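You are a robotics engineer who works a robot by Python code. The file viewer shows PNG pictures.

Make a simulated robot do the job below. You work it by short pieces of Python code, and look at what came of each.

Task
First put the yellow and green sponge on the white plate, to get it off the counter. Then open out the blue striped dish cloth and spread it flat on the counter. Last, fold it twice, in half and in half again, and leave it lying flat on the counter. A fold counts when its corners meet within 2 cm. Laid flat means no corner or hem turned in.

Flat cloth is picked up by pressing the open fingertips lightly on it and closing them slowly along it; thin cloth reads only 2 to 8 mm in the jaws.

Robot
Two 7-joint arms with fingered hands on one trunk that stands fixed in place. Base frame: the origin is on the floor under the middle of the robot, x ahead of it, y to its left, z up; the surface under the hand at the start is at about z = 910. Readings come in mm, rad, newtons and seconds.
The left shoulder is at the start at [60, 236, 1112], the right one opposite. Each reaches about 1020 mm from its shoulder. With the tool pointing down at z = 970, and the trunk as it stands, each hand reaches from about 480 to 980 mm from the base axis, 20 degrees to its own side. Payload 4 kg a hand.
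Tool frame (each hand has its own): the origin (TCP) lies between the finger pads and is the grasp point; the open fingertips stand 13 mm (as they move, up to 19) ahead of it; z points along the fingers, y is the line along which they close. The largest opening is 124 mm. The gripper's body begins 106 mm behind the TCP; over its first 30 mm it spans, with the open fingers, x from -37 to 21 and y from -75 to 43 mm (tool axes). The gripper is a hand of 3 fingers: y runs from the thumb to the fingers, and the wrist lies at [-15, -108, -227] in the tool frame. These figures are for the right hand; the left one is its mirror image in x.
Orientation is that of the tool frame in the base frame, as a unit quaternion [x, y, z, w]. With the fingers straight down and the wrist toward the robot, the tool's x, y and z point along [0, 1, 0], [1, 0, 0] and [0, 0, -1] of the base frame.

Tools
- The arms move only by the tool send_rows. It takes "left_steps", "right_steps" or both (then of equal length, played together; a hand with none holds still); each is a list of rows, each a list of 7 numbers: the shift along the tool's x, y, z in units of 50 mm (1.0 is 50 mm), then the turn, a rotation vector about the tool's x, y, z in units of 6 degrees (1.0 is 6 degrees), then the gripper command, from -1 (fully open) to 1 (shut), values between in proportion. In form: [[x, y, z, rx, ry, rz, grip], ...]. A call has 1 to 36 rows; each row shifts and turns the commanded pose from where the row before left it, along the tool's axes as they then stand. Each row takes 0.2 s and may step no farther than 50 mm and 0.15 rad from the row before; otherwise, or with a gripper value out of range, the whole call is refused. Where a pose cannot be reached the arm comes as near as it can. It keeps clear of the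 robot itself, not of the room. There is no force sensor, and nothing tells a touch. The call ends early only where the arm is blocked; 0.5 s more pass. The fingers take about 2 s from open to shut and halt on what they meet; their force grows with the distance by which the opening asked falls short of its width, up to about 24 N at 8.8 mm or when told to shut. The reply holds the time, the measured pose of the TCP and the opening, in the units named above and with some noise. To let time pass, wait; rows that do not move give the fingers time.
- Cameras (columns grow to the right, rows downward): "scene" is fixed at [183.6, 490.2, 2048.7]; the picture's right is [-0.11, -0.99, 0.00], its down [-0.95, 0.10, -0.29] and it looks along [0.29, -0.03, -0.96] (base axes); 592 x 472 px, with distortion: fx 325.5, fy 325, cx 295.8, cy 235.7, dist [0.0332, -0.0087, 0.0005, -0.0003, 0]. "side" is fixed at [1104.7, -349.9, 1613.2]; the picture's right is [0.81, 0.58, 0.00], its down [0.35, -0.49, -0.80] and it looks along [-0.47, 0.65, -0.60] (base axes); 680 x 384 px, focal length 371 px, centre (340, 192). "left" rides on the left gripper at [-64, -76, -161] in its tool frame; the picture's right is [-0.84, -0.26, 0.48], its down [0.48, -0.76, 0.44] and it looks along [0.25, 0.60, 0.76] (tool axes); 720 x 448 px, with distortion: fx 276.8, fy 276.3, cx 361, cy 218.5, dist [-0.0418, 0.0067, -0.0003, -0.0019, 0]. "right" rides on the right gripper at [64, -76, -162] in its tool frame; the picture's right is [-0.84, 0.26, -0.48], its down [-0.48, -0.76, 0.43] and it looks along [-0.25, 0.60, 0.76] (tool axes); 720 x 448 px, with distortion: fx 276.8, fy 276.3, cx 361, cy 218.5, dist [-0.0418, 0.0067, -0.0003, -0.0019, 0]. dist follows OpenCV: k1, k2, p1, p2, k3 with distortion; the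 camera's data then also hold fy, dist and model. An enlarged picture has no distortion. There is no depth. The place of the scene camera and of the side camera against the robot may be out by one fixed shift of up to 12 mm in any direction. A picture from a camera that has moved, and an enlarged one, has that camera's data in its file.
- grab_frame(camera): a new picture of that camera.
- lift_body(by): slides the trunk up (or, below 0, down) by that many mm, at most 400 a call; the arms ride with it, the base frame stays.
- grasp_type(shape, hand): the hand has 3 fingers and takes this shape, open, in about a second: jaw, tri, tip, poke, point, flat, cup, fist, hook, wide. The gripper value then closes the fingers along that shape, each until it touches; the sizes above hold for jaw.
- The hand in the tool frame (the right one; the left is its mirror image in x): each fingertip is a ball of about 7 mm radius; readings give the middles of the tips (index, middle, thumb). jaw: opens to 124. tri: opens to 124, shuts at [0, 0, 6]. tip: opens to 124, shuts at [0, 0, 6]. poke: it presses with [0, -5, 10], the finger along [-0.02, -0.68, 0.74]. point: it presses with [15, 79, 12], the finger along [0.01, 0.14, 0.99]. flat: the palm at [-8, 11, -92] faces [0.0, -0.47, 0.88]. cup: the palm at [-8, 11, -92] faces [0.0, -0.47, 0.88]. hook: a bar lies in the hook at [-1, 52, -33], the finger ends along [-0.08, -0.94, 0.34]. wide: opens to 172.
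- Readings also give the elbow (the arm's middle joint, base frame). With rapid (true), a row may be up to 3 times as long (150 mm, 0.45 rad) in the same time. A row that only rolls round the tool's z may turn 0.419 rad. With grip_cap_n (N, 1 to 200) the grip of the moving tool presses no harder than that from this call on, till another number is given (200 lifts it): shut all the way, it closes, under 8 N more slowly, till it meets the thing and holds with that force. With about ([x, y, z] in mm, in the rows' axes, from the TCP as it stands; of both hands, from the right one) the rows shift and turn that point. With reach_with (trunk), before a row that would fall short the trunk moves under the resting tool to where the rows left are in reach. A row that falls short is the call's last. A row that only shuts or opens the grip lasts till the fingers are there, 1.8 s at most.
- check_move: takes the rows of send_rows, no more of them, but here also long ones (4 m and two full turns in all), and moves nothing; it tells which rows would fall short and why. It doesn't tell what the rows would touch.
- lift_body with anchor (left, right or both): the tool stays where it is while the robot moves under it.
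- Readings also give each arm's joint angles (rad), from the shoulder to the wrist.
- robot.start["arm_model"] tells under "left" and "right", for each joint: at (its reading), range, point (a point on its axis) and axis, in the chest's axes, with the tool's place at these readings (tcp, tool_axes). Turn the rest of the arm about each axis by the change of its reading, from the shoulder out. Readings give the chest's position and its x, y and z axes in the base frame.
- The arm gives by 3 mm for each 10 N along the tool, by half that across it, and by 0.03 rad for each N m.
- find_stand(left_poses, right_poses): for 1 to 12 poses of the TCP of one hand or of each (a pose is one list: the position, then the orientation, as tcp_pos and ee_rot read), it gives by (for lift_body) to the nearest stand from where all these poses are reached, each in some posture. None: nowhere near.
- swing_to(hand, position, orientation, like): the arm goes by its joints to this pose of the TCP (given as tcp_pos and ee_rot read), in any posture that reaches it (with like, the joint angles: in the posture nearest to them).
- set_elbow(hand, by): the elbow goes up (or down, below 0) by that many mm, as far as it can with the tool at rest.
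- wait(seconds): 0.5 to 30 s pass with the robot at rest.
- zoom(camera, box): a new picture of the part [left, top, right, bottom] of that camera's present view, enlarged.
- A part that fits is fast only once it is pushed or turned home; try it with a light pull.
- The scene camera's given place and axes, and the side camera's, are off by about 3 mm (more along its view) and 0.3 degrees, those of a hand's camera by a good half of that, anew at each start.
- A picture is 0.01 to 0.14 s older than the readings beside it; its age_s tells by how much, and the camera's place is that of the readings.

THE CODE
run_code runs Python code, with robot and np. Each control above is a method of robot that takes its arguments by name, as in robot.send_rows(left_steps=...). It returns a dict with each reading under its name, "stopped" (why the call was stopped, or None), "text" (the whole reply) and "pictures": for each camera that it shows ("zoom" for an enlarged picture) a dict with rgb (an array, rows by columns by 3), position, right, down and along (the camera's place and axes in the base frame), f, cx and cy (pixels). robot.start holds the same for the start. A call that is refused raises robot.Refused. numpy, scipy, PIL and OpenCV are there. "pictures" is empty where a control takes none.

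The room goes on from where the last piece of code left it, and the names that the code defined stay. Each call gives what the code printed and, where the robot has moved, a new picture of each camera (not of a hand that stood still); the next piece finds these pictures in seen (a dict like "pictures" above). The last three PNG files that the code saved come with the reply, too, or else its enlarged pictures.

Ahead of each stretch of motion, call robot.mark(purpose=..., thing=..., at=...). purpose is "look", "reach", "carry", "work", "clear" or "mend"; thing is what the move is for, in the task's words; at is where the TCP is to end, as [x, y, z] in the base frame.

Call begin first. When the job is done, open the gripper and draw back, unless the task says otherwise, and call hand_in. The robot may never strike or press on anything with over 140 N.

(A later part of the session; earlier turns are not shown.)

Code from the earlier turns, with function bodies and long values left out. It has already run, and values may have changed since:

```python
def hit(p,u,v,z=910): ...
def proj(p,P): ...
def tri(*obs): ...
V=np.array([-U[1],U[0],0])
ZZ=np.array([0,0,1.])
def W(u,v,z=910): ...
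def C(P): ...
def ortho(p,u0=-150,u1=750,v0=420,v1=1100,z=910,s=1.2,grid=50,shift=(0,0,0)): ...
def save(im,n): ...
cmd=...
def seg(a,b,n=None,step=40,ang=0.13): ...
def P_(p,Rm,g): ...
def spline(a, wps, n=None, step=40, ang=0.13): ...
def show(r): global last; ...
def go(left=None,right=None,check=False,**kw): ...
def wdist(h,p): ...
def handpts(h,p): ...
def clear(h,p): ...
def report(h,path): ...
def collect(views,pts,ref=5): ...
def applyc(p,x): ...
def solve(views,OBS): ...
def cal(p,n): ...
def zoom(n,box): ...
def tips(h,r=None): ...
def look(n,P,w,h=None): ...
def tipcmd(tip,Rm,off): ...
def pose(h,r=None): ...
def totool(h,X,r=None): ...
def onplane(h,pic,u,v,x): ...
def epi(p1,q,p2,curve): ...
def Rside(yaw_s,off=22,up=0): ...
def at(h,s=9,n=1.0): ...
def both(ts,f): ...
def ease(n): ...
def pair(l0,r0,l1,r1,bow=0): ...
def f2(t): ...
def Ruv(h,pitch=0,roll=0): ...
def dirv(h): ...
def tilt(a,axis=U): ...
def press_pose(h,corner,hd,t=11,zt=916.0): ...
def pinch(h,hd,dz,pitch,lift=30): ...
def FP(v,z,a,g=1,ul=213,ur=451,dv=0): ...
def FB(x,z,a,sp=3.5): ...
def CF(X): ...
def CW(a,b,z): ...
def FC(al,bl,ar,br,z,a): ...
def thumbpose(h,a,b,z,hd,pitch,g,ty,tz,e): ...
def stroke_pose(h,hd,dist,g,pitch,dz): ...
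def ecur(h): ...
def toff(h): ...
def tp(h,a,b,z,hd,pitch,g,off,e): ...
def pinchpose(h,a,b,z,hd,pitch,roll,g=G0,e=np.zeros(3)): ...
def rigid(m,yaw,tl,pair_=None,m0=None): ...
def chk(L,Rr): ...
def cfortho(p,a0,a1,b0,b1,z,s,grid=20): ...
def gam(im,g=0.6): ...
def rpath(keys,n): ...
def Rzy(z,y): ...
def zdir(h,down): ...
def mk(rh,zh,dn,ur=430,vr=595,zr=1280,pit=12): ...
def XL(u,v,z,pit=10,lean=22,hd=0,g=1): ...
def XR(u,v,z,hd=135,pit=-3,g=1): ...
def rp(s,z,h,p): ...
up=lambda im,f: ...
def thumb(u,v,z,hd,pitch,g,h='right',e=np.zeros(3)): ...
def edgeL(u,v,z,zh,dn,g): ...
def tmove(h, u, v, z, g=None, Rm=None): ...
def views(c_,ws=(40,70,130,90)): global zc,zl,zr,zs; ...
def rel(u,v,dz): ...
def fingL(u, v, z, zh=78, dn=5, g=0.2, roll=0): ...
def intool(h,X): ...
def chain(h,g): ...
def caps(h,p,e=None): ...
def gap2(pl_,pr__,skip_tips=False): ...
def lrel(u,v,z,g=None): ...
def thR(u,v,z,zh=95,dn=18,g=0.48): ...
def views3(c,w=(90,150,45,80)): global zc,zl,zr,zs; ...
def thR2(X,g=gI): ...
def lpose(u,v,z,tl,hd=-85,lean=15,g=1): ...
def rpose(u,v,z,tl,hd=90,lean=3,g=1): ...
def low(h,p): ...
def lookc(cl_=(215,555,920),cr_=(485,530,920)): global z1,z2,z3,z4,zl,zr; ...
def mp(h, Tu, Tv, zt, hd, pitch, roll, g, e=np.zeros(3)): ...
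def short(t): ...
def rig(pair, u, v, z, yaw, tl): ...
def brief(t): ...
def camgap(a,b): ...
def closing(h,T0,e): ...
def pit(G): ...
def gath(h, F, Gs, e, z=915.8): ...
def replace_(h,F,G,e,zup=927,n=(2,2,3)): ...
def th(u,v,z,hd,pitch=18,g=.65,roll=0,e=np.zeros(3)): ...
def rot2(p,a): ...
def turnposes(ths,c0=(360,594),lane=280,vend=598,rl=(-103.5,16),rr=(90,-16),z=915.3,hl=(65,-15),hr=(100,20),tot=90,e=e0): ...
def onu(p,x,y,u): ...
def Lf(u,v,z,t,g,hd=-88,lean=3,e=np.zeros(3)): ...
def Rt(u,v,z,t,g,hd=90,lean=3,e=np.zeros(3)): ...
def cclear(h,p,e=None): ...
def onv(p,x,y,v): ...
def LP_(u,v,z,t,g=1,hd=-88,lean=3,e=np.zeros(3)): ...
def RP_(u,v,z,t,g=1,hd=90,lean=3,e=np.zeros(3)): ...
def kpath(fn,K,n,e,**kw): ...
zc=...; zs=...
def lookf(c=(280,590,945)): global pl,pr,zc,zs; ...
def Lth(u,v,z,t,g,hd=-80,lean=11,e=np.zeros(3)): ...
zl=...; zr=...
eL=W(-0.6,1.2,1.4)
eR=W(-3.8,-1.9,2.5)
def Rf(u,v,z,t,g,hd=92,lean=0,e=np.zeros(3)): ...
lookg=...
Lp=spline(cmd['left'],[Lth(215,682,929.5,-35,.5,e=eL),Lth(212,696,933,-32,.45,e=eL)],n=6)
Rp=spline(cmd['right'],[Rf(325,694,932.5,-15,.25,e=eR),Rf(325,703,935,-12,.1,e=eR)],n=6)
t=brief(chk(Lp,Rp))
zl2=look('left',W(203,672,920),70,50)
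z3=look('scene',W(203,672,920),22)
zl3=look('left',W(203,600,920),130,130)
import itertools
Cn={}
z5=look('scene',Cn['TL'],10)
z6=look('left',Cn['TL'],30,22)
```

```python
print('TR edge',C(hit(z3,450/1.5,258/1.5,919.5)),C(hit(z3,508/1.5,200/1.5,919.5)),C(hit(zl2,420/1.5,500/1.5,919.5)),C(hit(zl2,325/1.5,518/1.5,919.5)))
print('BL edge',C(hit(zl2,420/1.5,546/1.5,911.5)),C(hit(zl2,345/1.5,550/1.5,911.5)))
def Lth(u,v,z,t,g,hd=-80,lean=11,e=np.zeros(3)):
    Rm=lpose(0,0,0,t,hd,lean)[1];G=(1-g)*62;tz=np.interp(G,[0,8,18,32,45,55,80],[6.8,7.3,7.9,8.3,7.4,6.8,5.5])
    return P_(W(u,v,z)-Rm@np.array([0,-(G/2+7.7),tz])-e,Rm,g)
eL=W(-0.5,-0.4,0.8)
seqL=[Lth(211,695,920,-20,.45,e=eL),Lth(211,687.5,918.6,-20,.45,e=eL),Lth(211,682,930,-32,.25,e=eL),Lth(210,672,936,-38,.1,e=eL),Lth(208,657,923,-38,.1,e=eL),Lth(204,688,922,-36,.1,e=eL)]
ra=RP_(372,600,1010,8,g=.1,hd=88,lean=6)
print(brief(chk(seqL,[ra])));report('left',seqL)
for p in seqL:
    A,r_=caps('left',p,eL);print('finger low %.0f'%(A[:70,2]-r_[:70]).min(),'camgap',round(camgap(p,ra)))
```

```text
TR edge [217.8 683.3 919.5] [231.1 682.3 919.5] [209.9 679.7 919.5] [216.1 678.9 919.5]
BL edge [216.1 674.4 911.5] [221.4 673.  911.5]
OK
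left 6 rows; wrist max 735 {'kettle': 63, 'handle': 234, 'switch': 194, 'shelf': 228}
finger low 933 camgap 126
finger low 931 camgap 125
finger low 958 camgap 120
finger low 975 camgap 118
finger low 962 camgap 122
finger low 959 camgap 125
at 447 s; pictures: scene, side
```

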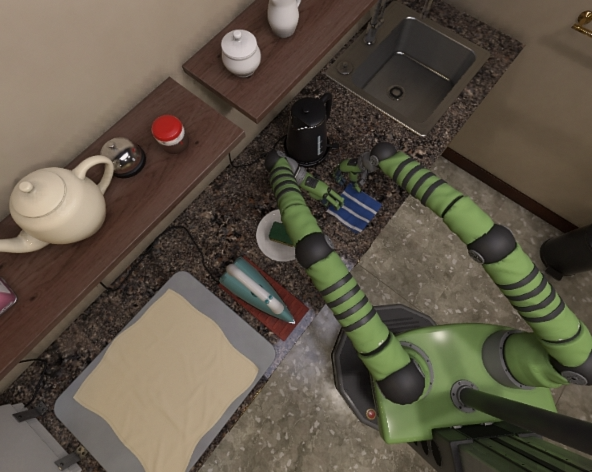

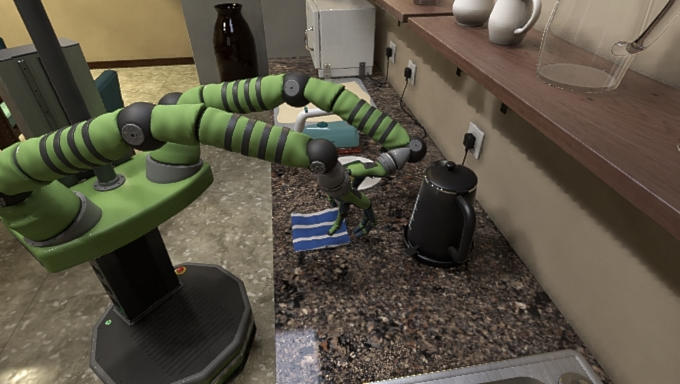

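```python
Lp=spline(cmd['left'],[Lth(211,697,923,-24,.45,e=eL),Lth(211,694,918.8,-21,.45,e=eL)],n=6)
Lp+=seg(Lp[-1],Lth(211,686.5,918.6,-21,.45,e=eL),4)
Rp=spline(cmd['right'],[P_(cmd['right'][0]+ZZ*22-V*4,cmd['right'][1],.1),ra],n=10)
t=brief(chk(Lp,Rp));print(t,min(camgap(a,b) for a,b in zip(Lp,Rp)))
def lookk(c=(207,672,922)):
    global zl,zr,zc,zs
    zl=look('left',W(*c),110,80);zr=look('right',W(*c),90,65);zc=look('scene',W(*c),30);zs=look('side',W(*c),45)
    save(gam(up(zl['rgb'],1.5),.5),'a.png');save(gam(np.hstack([zr['rgb'][:450],zc['rgb'][:450]]),.55),'b.png');save(gam(up(zs['rgb'],1.3),.55),'c.png')
if t=='OK':
    robot.mark(purpose='mend',thing='dish cloth',at=Lp[-1][0].tolist())
    r=go(left=Lp,right=Rp)
    for h in('left',): print(h,[C(t).round(1) for t in tips(h)])
    lookk()
```

```text
OK 59.47818970224145
left uvz [213.3 666.8 935.4] err [-0.9 -0.5  0.6] aerr 0.3 g 0.45 gap 33.9 [[-8.7, 23.7, 4.9], [8.6, 23.6, 5.4], [-0.2, -24.8, 8.5]] q [0.305, 0.937, -0.052, 1.086, -2.712, -1.77, 0.62]
right uvz [ 369.3  593.8 1019. ] err [-3.3 -4.1  3.4] aerr 0.2 g 0.10 gap 56.0 [[7.8, 34.9, 5.0], [-9.0, 34.2, 5.0], [-0.4, -35.6, 8.0]] q [-0.592, 0.833, -0.154, 1.494, 0.435, 0.283, -0.672]
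t 449.5 stopped None chest [3.0, 2.0, 1112.3]
left [array([209.8, 641.6, 939. ]), array([226.6, 645.4, 940.5]), array([210.6, 686.4, 918.1])]
at 450 s; pictures: scene, right, left, side, a.png, b.png, c.png
```

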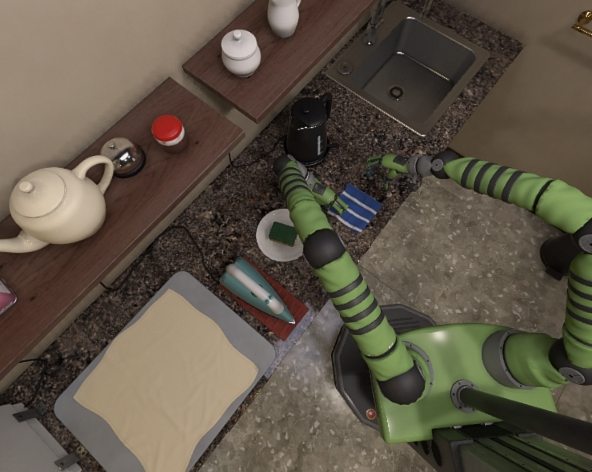

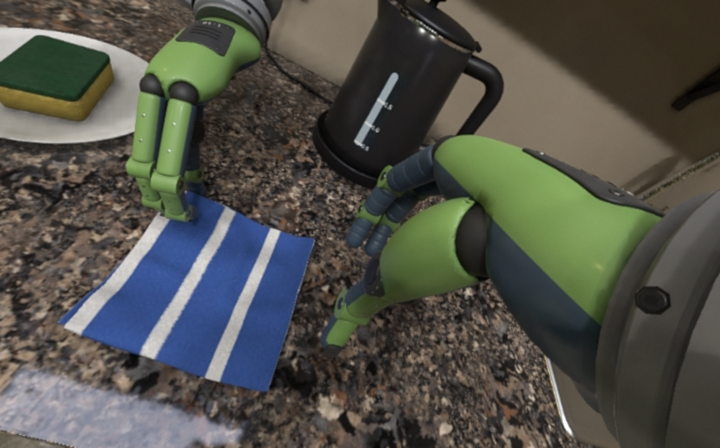

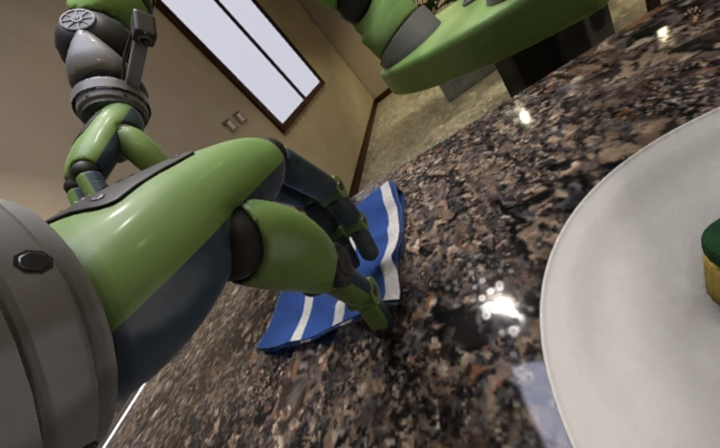

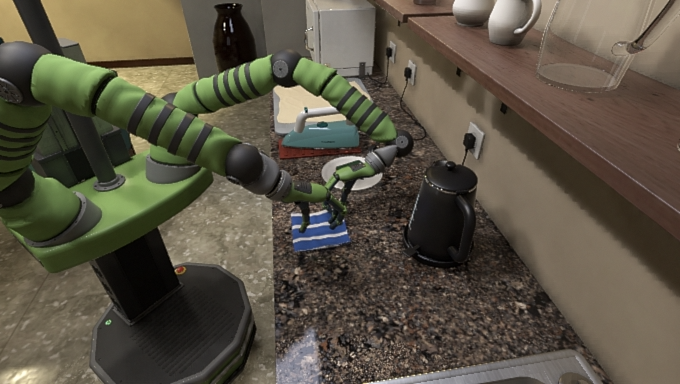

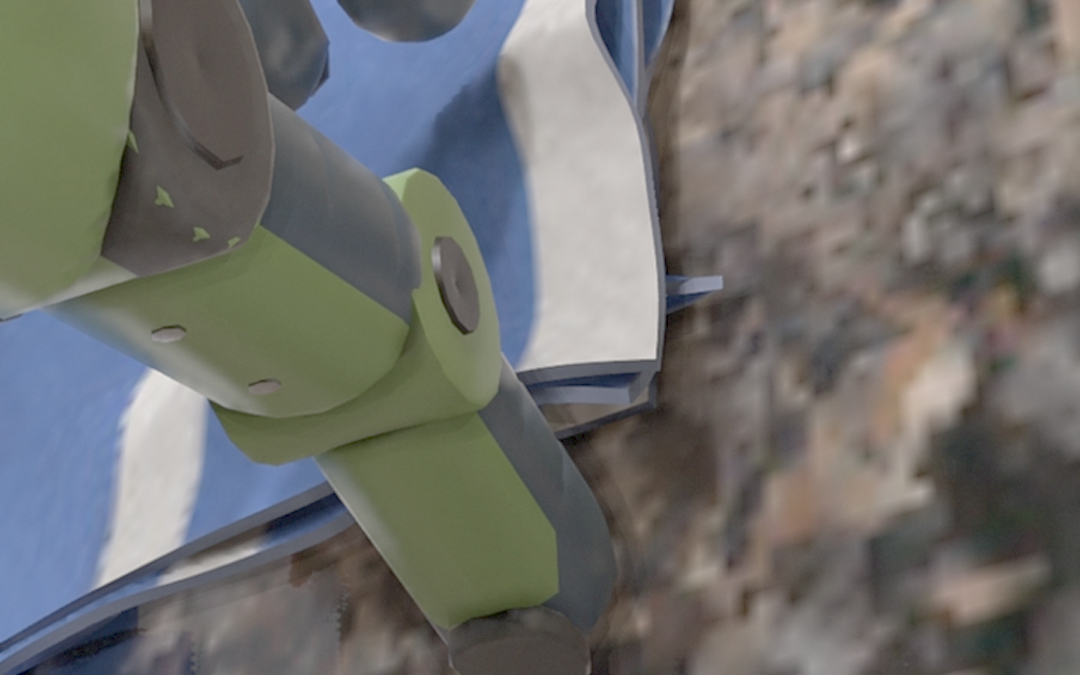

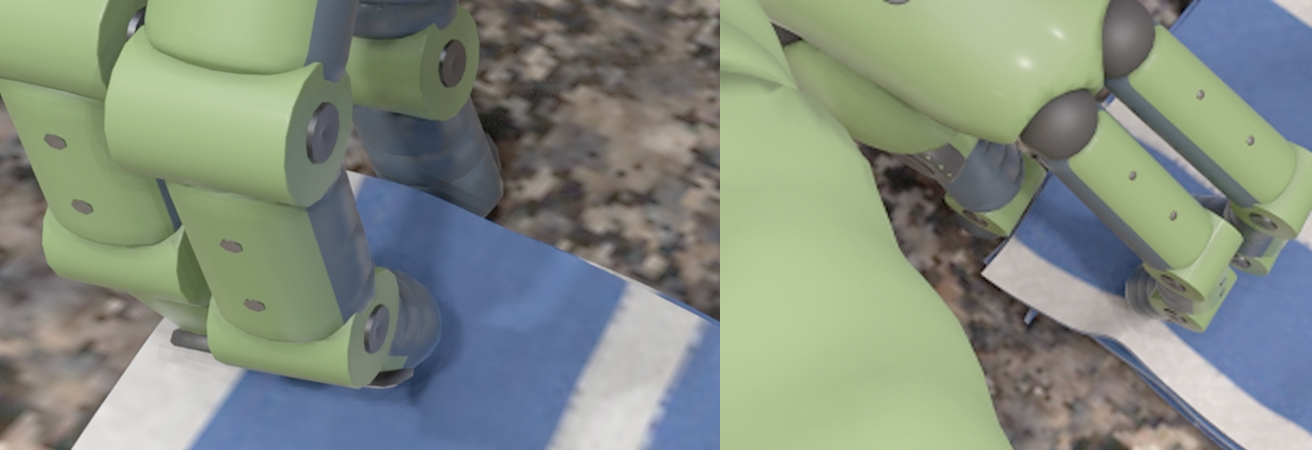

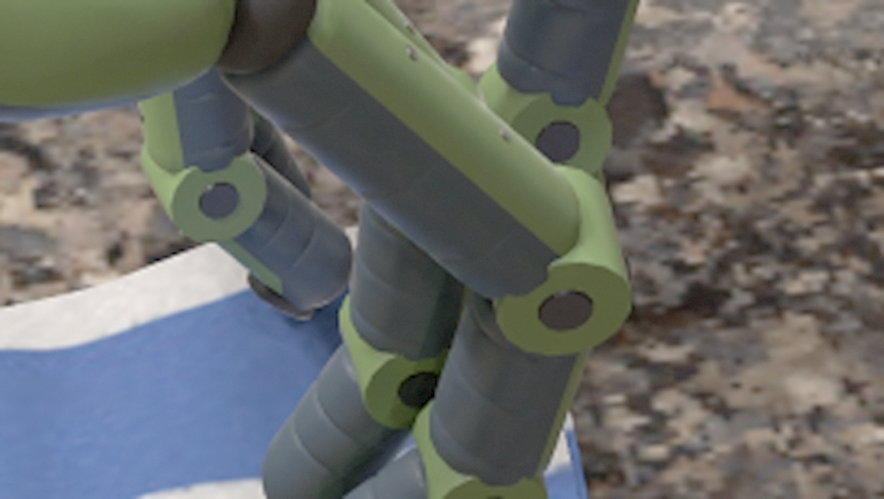

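```python
def corners(d,bl):
    Cn={}
    for nm,(a,b) in d.items():
        X,e=tri((zl,a[0]/1.5,a[1]/1.5),(zc,b[0],b[1]));Cn[nm]=X;print(nm,C(X),e)
    if bl: Cn['BL']=hit(zl,bl[0]/1.5,bl[1]/1.5,911.5);print('BL',C(Cn['BL']))
    print([(a,b,round(float(np.linalg.norm(Cn[a]-Cn[b])),1)) for a,b in itertools.combinations(Cn,2)])
corners(dict(BR=((657,366),(261,273)),TR=((630,397),(265,263)),TL=((722,283),(307,323))),(655,404))
```

```text
BR [195.4 677.4 921.4] [0.6, 0.6]
TR [198.5 678.4 920.3] [0.8, 0.8]
TL [196.2 663.4 911.2] [0.7, 0.7]
BL [203.4 672.9 911.5]
[('BR', 'TR', 3.4), ('BR', 'TL', 17.3), ('BR', 'BL', 13.4), ('TR', 'TL', 17.7), ('TR', 'BL', 11.4), ('TL', 'BL', 11.9)]
at 450 s; pictures: none, as the robot has not moved
```

```python
eL=W(-0.7,-0.4,0.5)
Lp=spline(cmd['left'],[Lth(211,685,924,-28,.35,e=eL),Lth(211,681.5,931,-35,.25,e=eL),Lth(210.5,676,935,-38,.15,e=eL)],n=9)
t=brief(chk(Lp,[cmd['right']]));print(t)
if t=='OK':
    r=go(left=Lp)
    for h in('left',): print(h,[C(t).round(1) for t in tips(h)])
    lookk((207,668,925))
```

```text
OK
left uvz [213.1 653.5 963.4] err [-2.6 -1.3  2. ] aerr 0.3 g 0.15 gap 54.1 [[-8.1, 33.2, 5.4], [9.7, 33.6, 4.8], [0.0, -34.8, 7.2]] q [0.449, 1.073, 0.213, 0.892, -2.695, -2.009, 0.871]
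right uvz [ 368.8  593.7 1019.2] err [-3.8 -4.2  3.6] aerr 0.2 g 0.10 gap 56.0 [[7.8, 34.9, 5.0], [-9.0, 34.2, 5.0], [-0.4, -35.6, 8.0]] q [-0.593, 0.831, -0.155, 1.494, 0.435, 0.284, -0.668]
t 452.0 stopped None chest [2.8, 0.4, 1111.5]
left [array([211.8, 623.1, 979.8]), array([229. , 627.6, 981.3]), array([208.6, 675.6, 935.9])]
at 452 s; pictures: scene, left, side, a.png, b.png, c.png
```

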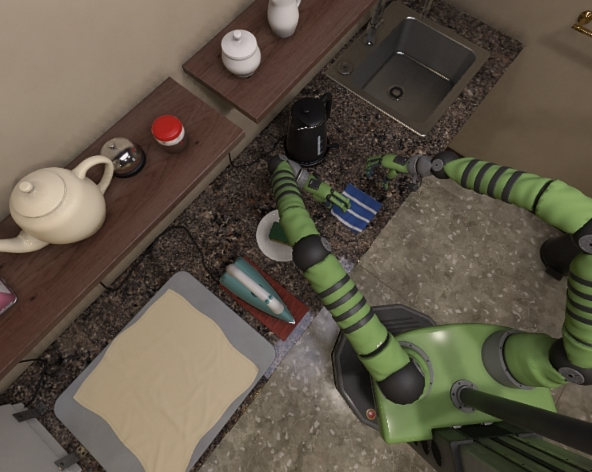

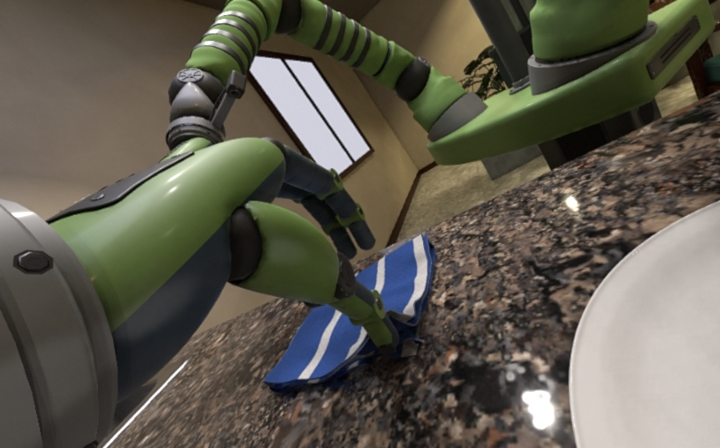

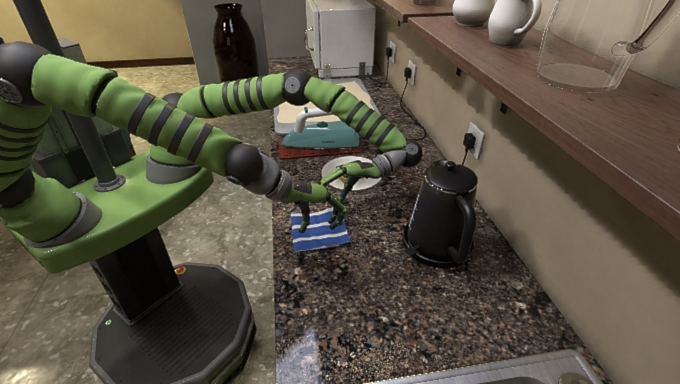

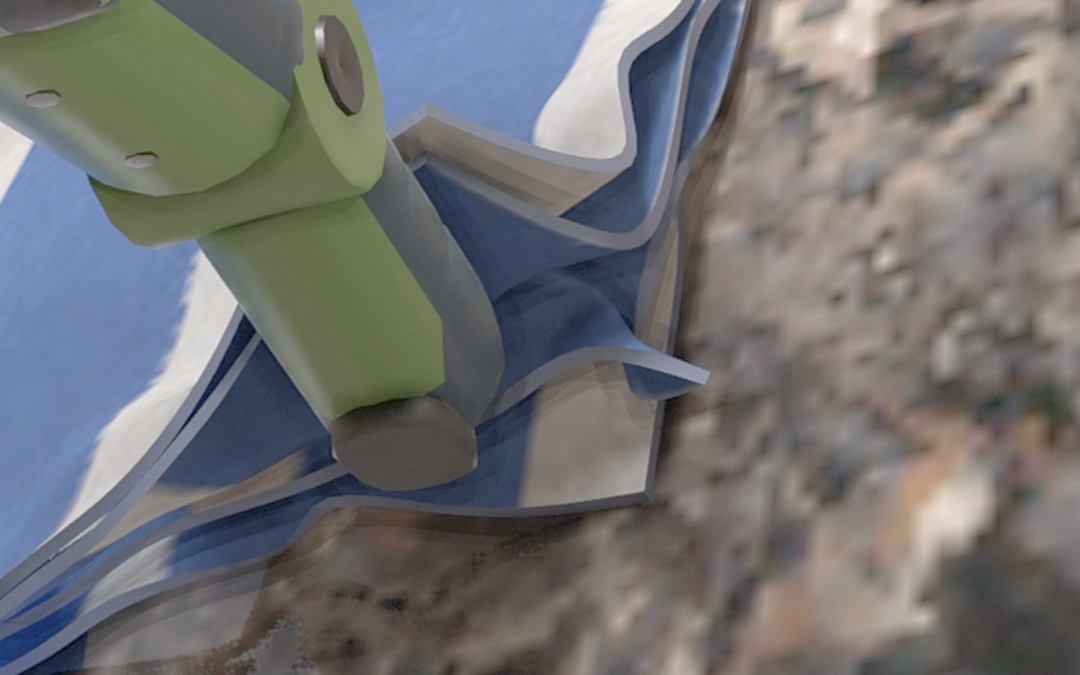

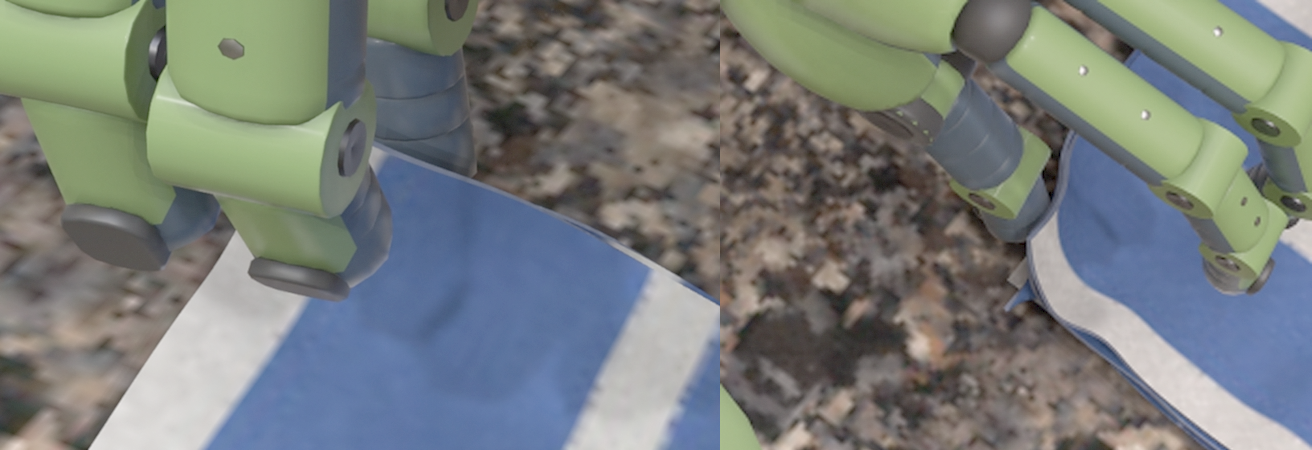

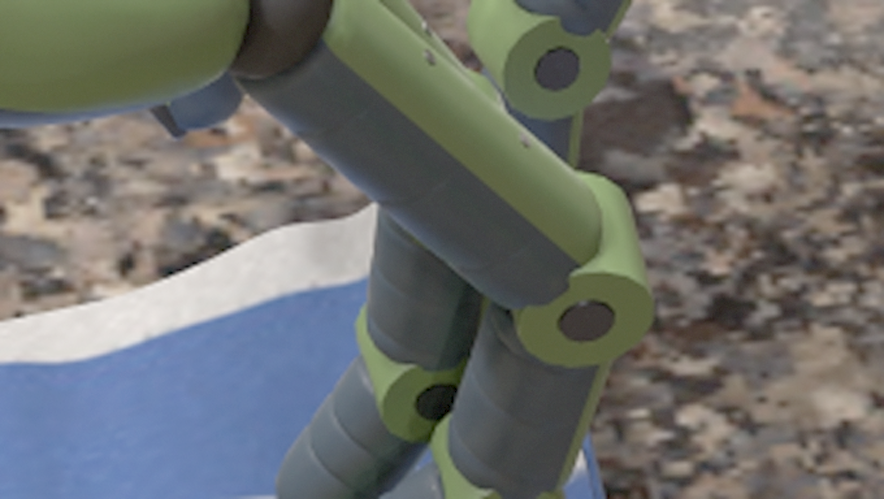

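```python
for nm,obs in dict(TL=[(zl,708/1.5,376/1.5),(zc,287,309)],BL=[(zl,650/1.5,496/1.5),(zc,288,280)],BRtop=[(zl,428/1.5,108/1.5),(zc,308,242)]).items():
    X,e=tri(*obs);print(nm,C(X),e)
print('valley',C(hit(zl,650/1.5,398/1.5,913)),'arch',C(hit(zl,600/1.5,350/1.5,918)),C(hit(zl,600/1.5,350/1.5,920)),'ridge',C(hit(zl,560/1.5,278/1.5,920)),'hem',C(hit(zl,640/1.5,335/1.5,913)))
print('thumb px',proj(zl,tips('left')[2])*1.5)
```

```text
TL [197.1 665.6 914.8] [0.8, 0.8]
BL [204.9 670.7 909.5] [0.8, 0.8]
BRtop [201.6 666.9 946.8] [1.3, 1.3]
valley [204.5 664.5 913. ] arch [206.3 663.6 918. ] [204.7 665.8 920. ] ridge [210.2 656.8 920. ] hem [206.5 657.6 913. ]
thumb px [[424.5 316.8]]
at 452 s; pictures: none, as the robot has not moved
```

```python
eL=W(-2.0,-0.8,1.4)
Lp=spline(cmd['left'],[Lth(208,668,940,-38,.15,e=eL),Lth(206,657,940,-38,.15,e=eL),Lth(204,654,931,-38,.15,e=eL),Lth(203,654,922.5,-38,.15,e=eL)],n=12)
t=brief(chk(Lp,[cmd['right']]));print(t)
if t=='OK':
    r=go(left=Lp)
    for h in('left',): print(h,[C(t).round(1) for t in tips(h)])
    lookk((204,660,925))
```

```text
OK
left uvz [206.9 632.7 950.4] err [-2.6 -0.6  2.4] aerr 0.4 g 0.15 gap 51.7 [[-8.1, 33.2, 5.4], [9.7, 33.6, 4.8], [0.2, -34.6, 7.4]] q [0.456, 1.023, 0.197, 1.038, -2.702, -1.929, 0.813]
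right uvz [ 368.8  593.7 1019.1] err [-3.8 -4.2  3.5] aerr 0.2 g 0.10 gap 56.0 [[7.8, 34.9, 5.0], [-9.0, 34.2, 5.0], [-0.4, -35.6, 8.0]] q [-0.593, 0.831, -0.155, 1.494, 0.435, 0.284, -0.668]
t 454.9 stopped None chest [2.7, 0.4, 1111.5]
left [array([205.6, 602.3, 966.9]), array([222.8, 606.8, 968.3]), array([202.7, 654.5, 922.8])]
at 455 s; pictures: scene, left, side, a.png, b.png, c.png
```

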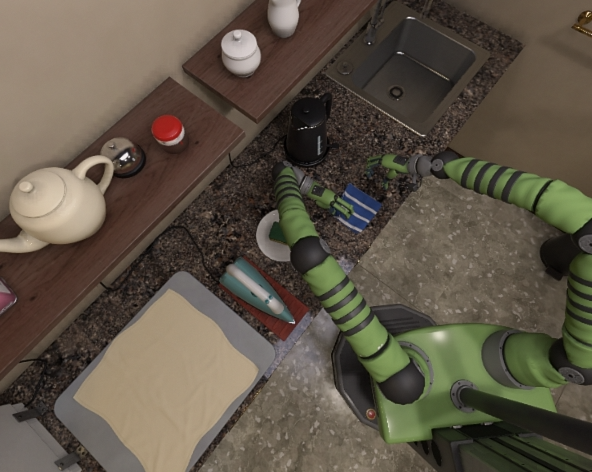

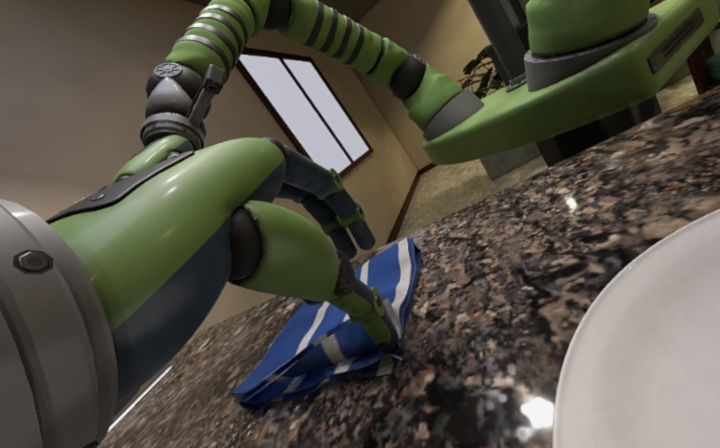

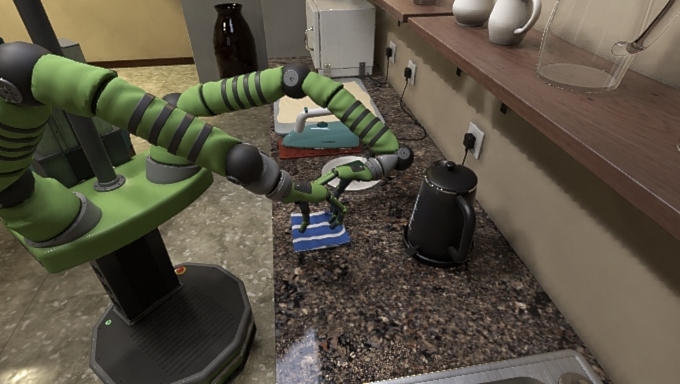

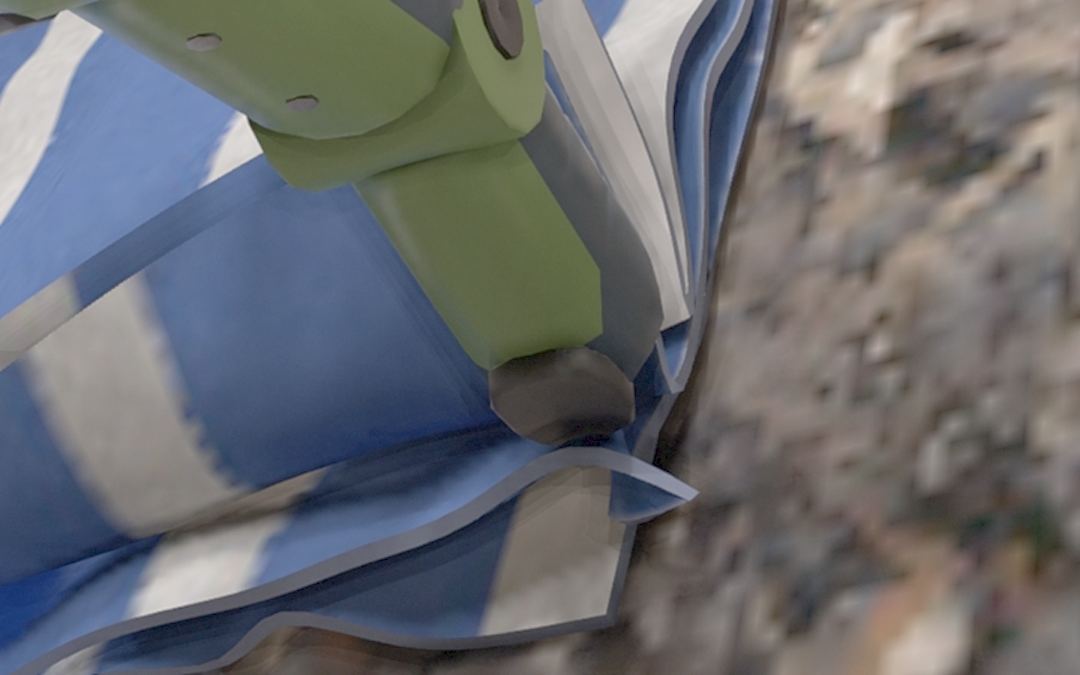

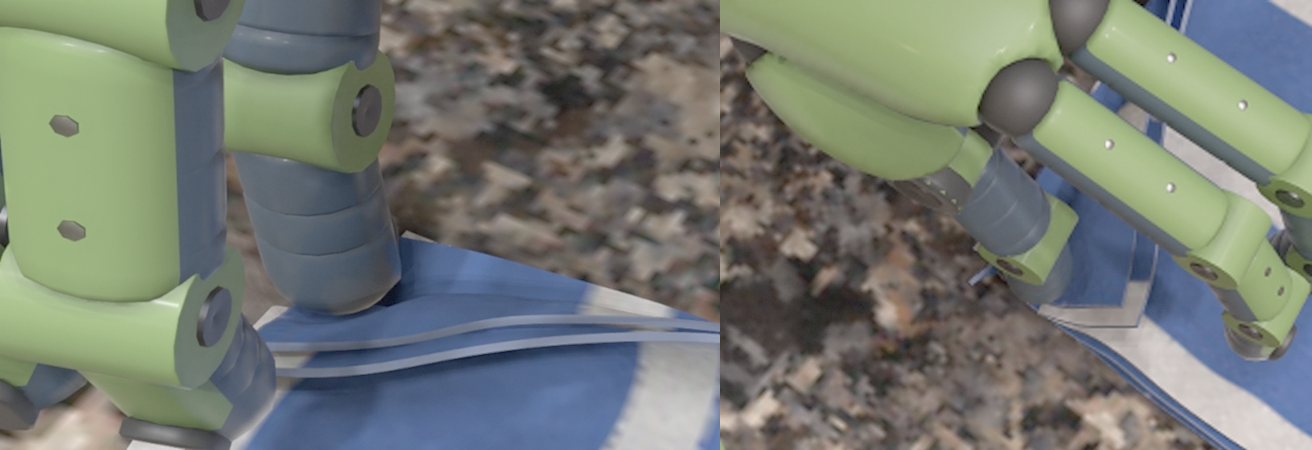

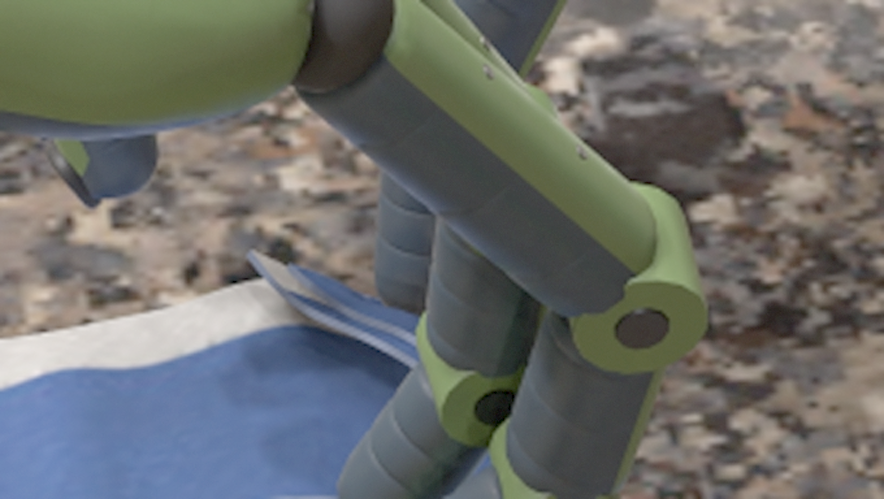

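```python
eL=W(-2.3,-0.6,2.0)
Lp=spline(cmd['left'],[Lth(202.3,660,921.4,-38,.15,e=eL),Lth(201.5,667,920.3,-38,.15,e=eL),Lth(200.5,674,919.8,-37,.15,e=eL),Lth(199.5,681,920,-36,.15,e=eL),Lth(199,688,923,-35,.15,e=eL)],n=12)
t=brief(chk(Lp,[cmd['right']]));print(t)
if t=='OK':
    r=go(left=Lp)
    for h in('left',): print(h,[C(t).round(1) for t in tips(h)])
    lookk((207,660,925))
    zs=look('side',W(230,650,925),70);save(gam(up(zs['rgb'],1.3),.55),'c.png')
```

```text
OK
left uvz [204.7 665.5 949.1] err [-1.1 -0.2  2.4] aerr 0.4 g 0.15 gap 53.4 [[-8.1, 33.2, 5.4], [9.7, 33.6, 4.8], [0.3, -35.3, 6.9]] q [0.45, 1.072, 0.178, 0.892, -2.721, -1.991, 0.812]
right uvz [ 368.8  593.7 1019.1] err [-3.8 -4.2  3.5] aerr 0.2 g 0.10 gap 56.0 [[7.8, 34.9, 5.0], [-9.0, 34.2, 5.0], [-0.4, -35.6, 8.0]] q [-0.593, 0.831, -0.155, 1.494, 0.435, 0.284, -0.668]
t 457.8 stopped None chest [2.8, 0.4, 1111.5]
left [array([203.3, 634.3, 963.9]), array([220.5, 638.7, 965.7]), array([200.5, 689.5, 922.7])]
at 458 s; pictures: scene, left, side, a.png, b.png, c.png
```

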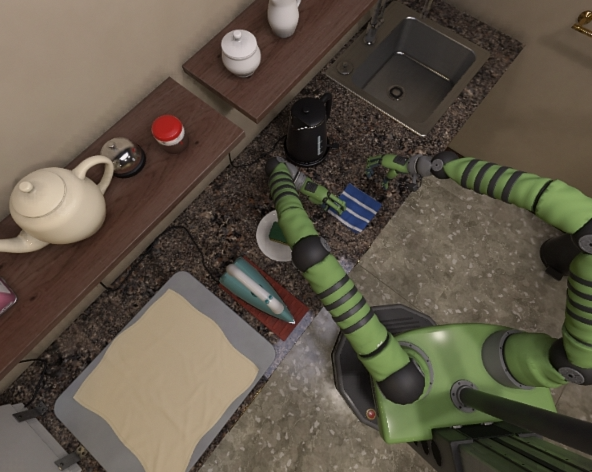

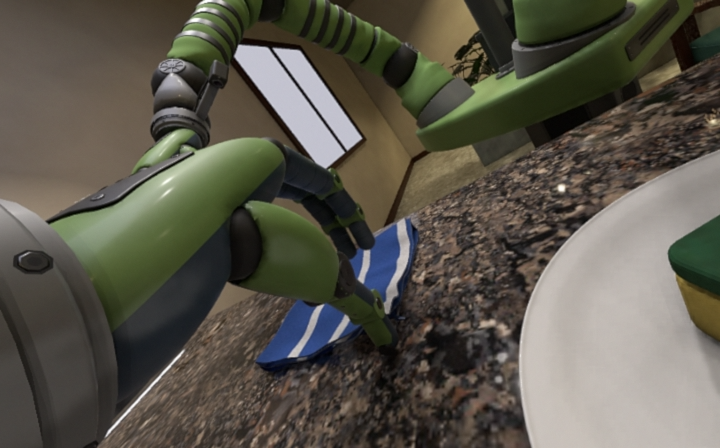

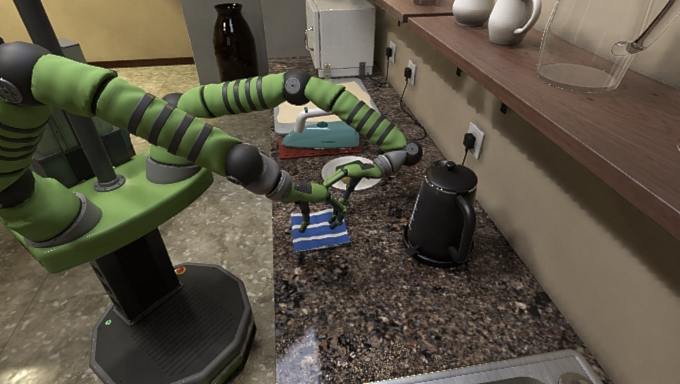

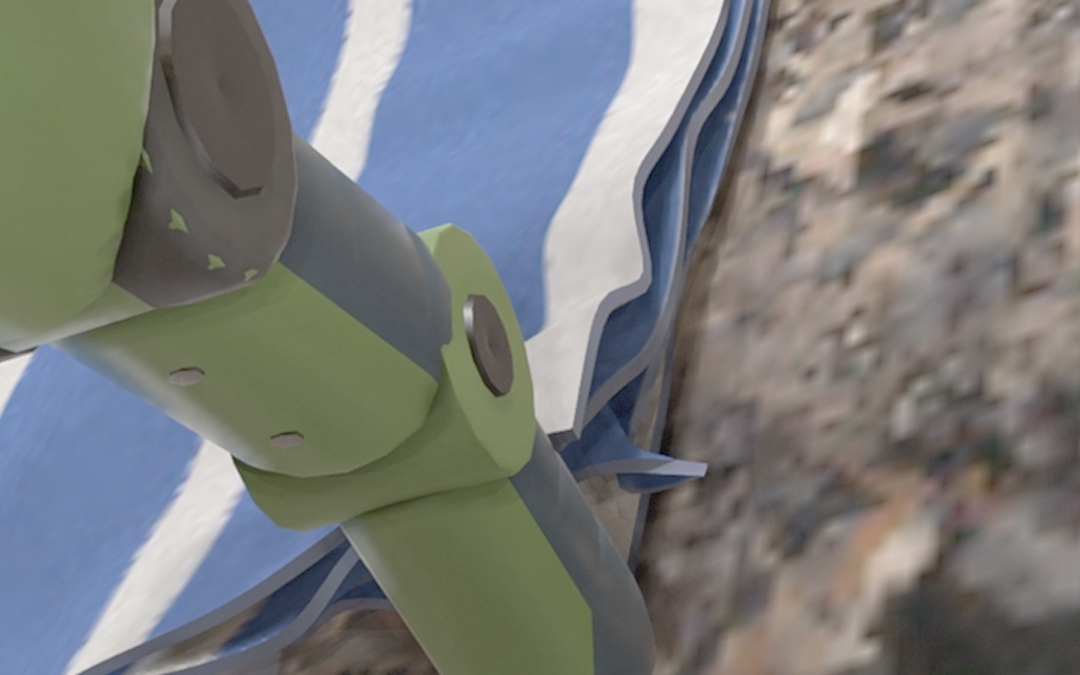

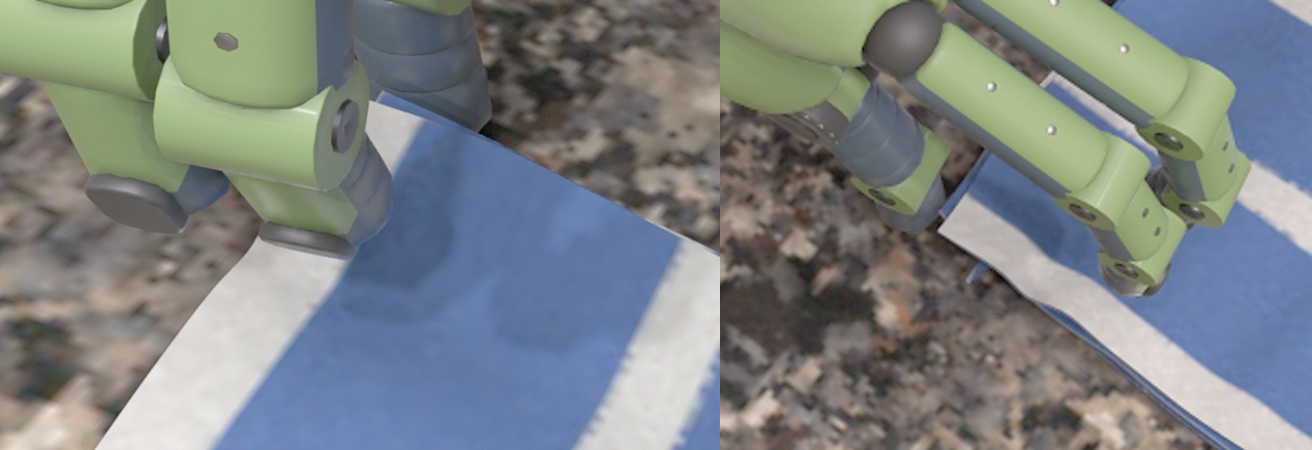

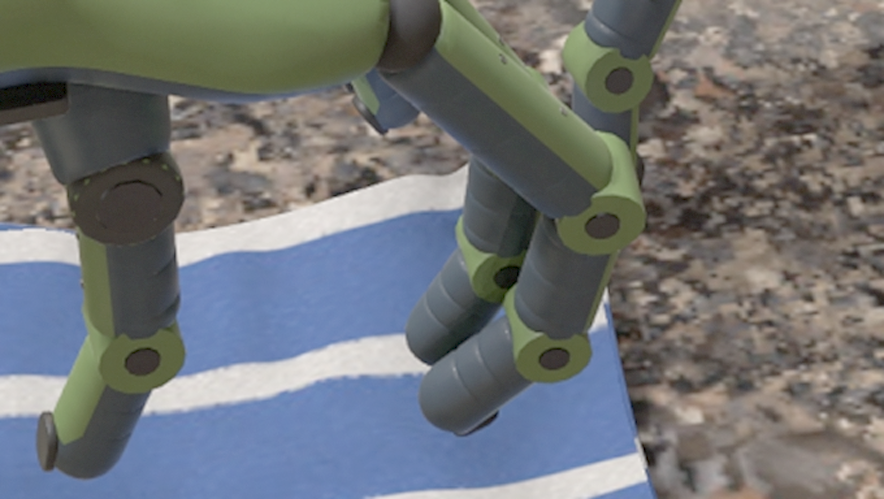

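```python
corners(dict(BR=((578,432),(219,231)),TL=((706,468),(248,282))),None)
print('TR scene',C(hit(zc,221,214,924)),'valley',C(hit(zl,635/1.5,490/1.5,913)))
zs=look('side',W(275,610,920),110);zc2=look('scene',W(275,610,920),75)
save(gam(np.hstack([ortho(zc2,170,390,490,710,918,3,25),ortho(zs,170,390,490,710,918,3,25)]),.6),'b.png')
```

```text
BR [196.1 676.8 927.9] [0.9, 0.9]
TL [196.3 666.6 912.2] [1.0, 1.0]
[('BR', 'TL', 18.7)]
TR scene [200.2 679.3 924. ] valley [203.8 667.5 913. ]
at 458 s; pictures: b.png
```

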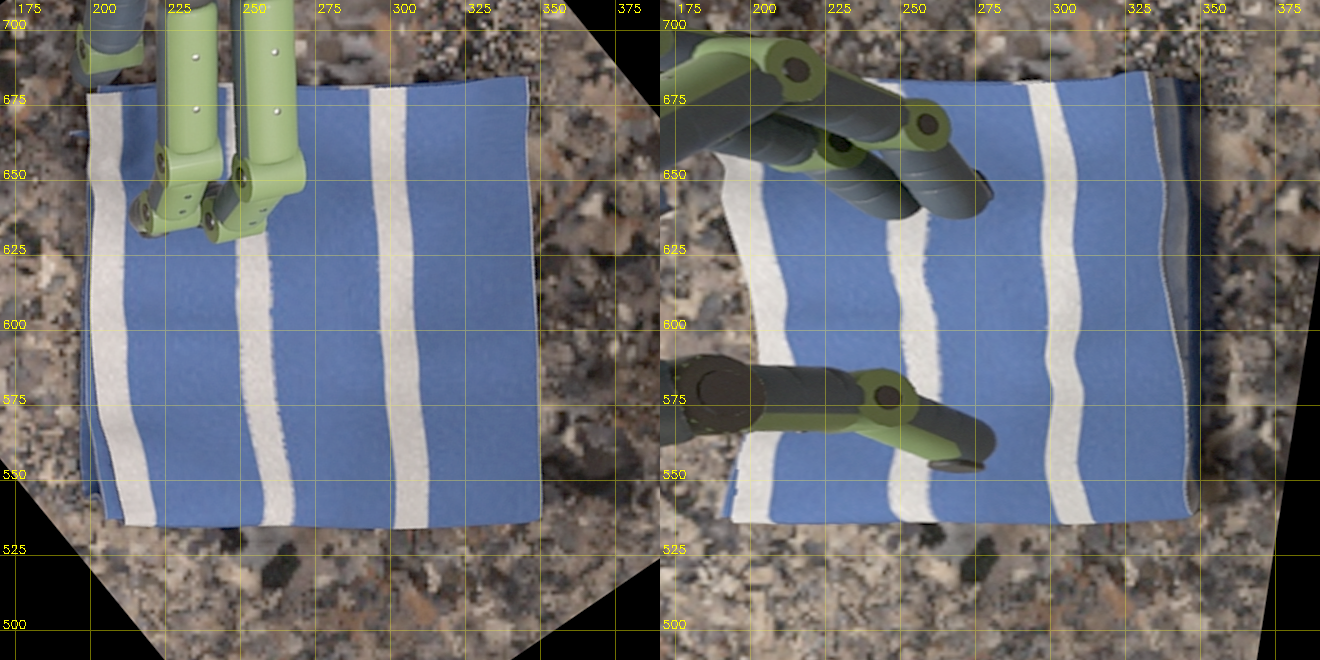

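```python
eL=W(-1.2,-0.2,2.2)
Lp=spline(cmd['left'],[Lth(201,695,922,-34,.15,e=eL),Lth(205,703,924,-32,.15,e=eL)],n=5)
t=brief(chk(Lp,[cmd['right']]));print(t)
if t=='OK':
    robot.mark(purpose='clear',thing='dish cloth',at=Lp[-1][0].tolist())
    r=go(left=Lp)
    for h in('left',): print(h,[C(t).round(1) for t in tips(h)])
    lookk((205,668,920))
```

```text
OK
left uvz [208.4 678.5 948.8] err [-2.3 -0.4  2.5] aerr 0.3 g 0.15 gap 53.4 [[-8.1, 33.2, 5.4], [9.7, 33.6, 4.8], [0.3, -35.3, 6.9]] q [0.435, 1.084, 0.164, 0.833, -2.737, -1.99, 0.812]
right uvz [ 368.7  593.8 1019.1] err [-3.8 -4.1  3.5] aerr 0.2 g 0.10 gap 56.0 [[7.8, 34.9, 5.0], [-9.0, 34.2, 5.0], [-0.4, -35.6, 8.0]] q [-0.593, 0.831, -0.155, 1.494, 0.435, 0.284, -0.668]
t 459.3 stopped None chest [2.8, 0.4, 1111.5]
left [array([207.4, 646.6, 962. ]), array([224.5, 651.1, 964. ]), array([204. , 703.9, 923.6])]
at 459 s; pictures: scene, left, side, a.png, b.png, c.png
```

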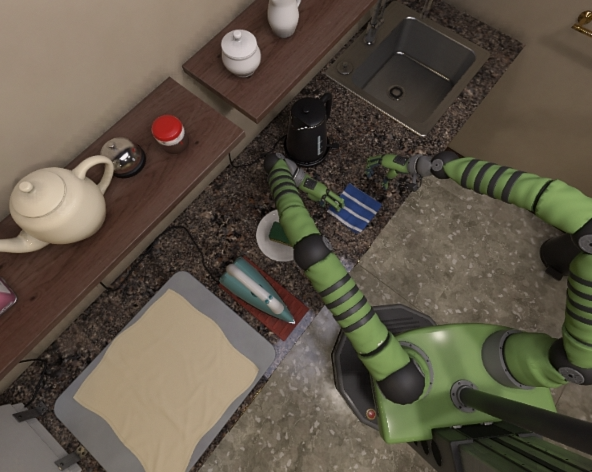

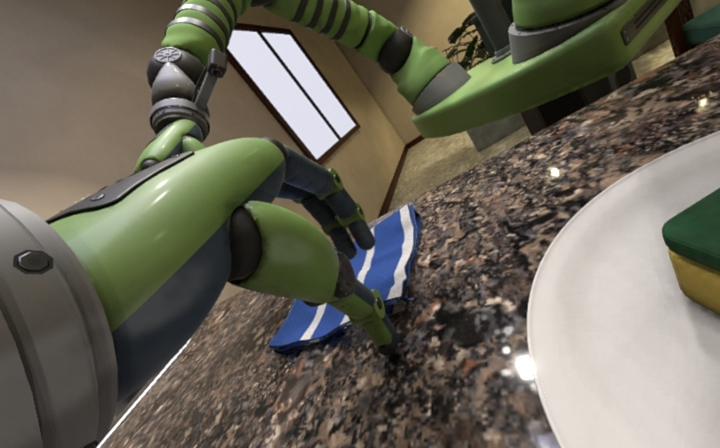

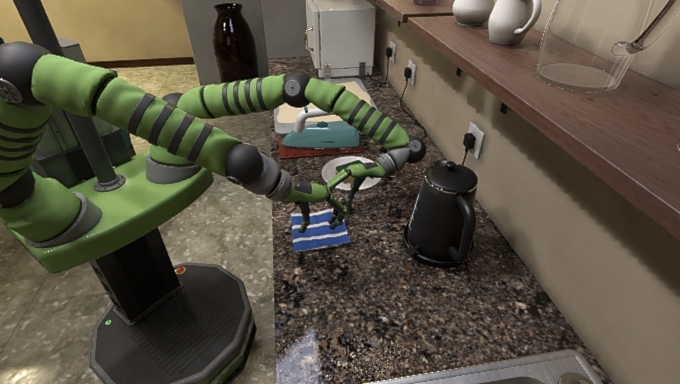

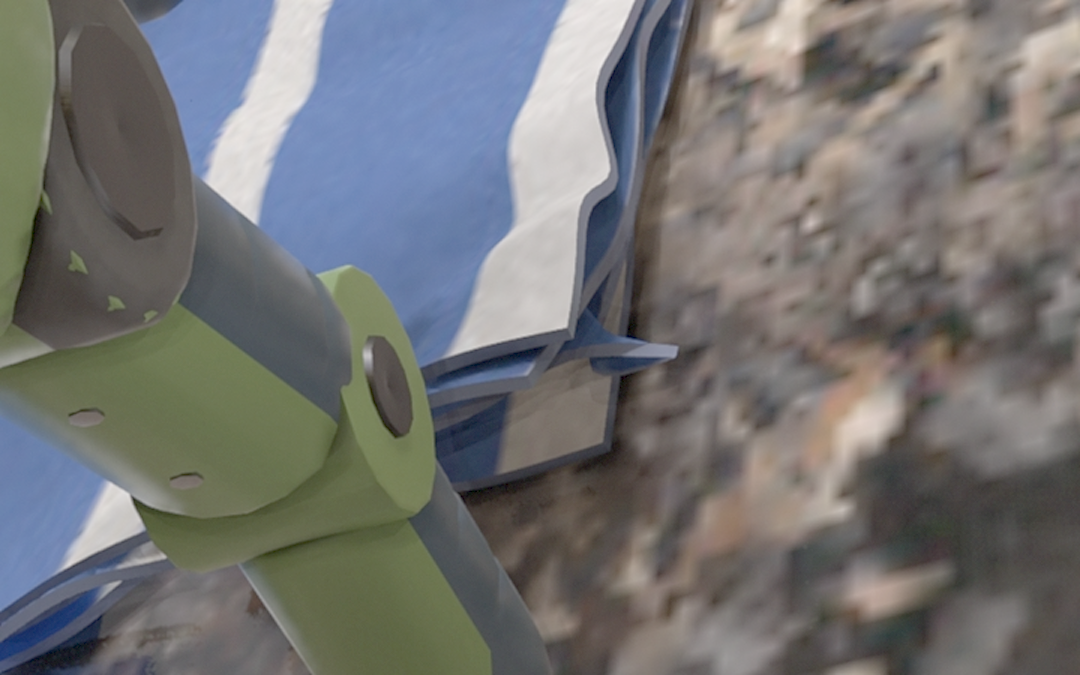

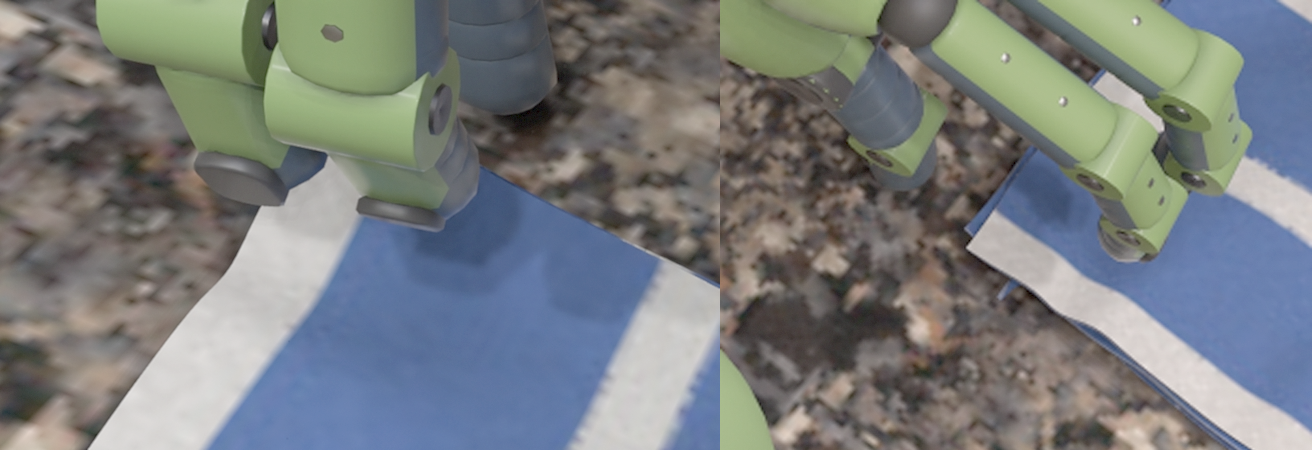

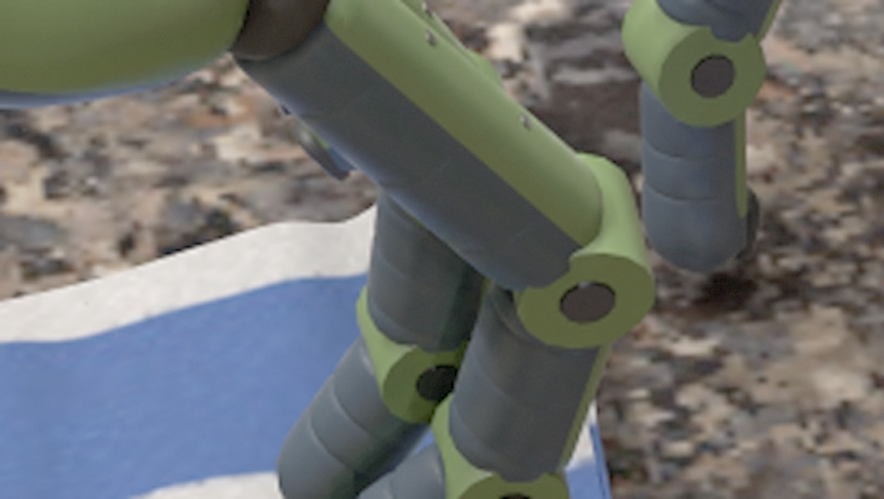

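```python
corners(dict(BR=((571,333),(246,248)),TR=((531,381),(245,229)),TL=((677,351),(279,297))),(609,447))
```

```text
BR [194.9 677.4 927.3] [0.4, 0.4]
TR [198.7 680.6 926.7] [0.5, 0.5]
TL [195.4 666.6 912.9] [0.3, 0.3]
BL [202.7 673.7 911.5]
[('BR', 'TR', 5.0), ('BR', 'TL', 18.0), ('BR', 'BL', 18.0), ('TR', 'TL', 19.9), ('TR', 'BL', 17.1), ('TL', 'BL', 10.3)]
at 459 s; pictures: none, as the robot has not moved
```

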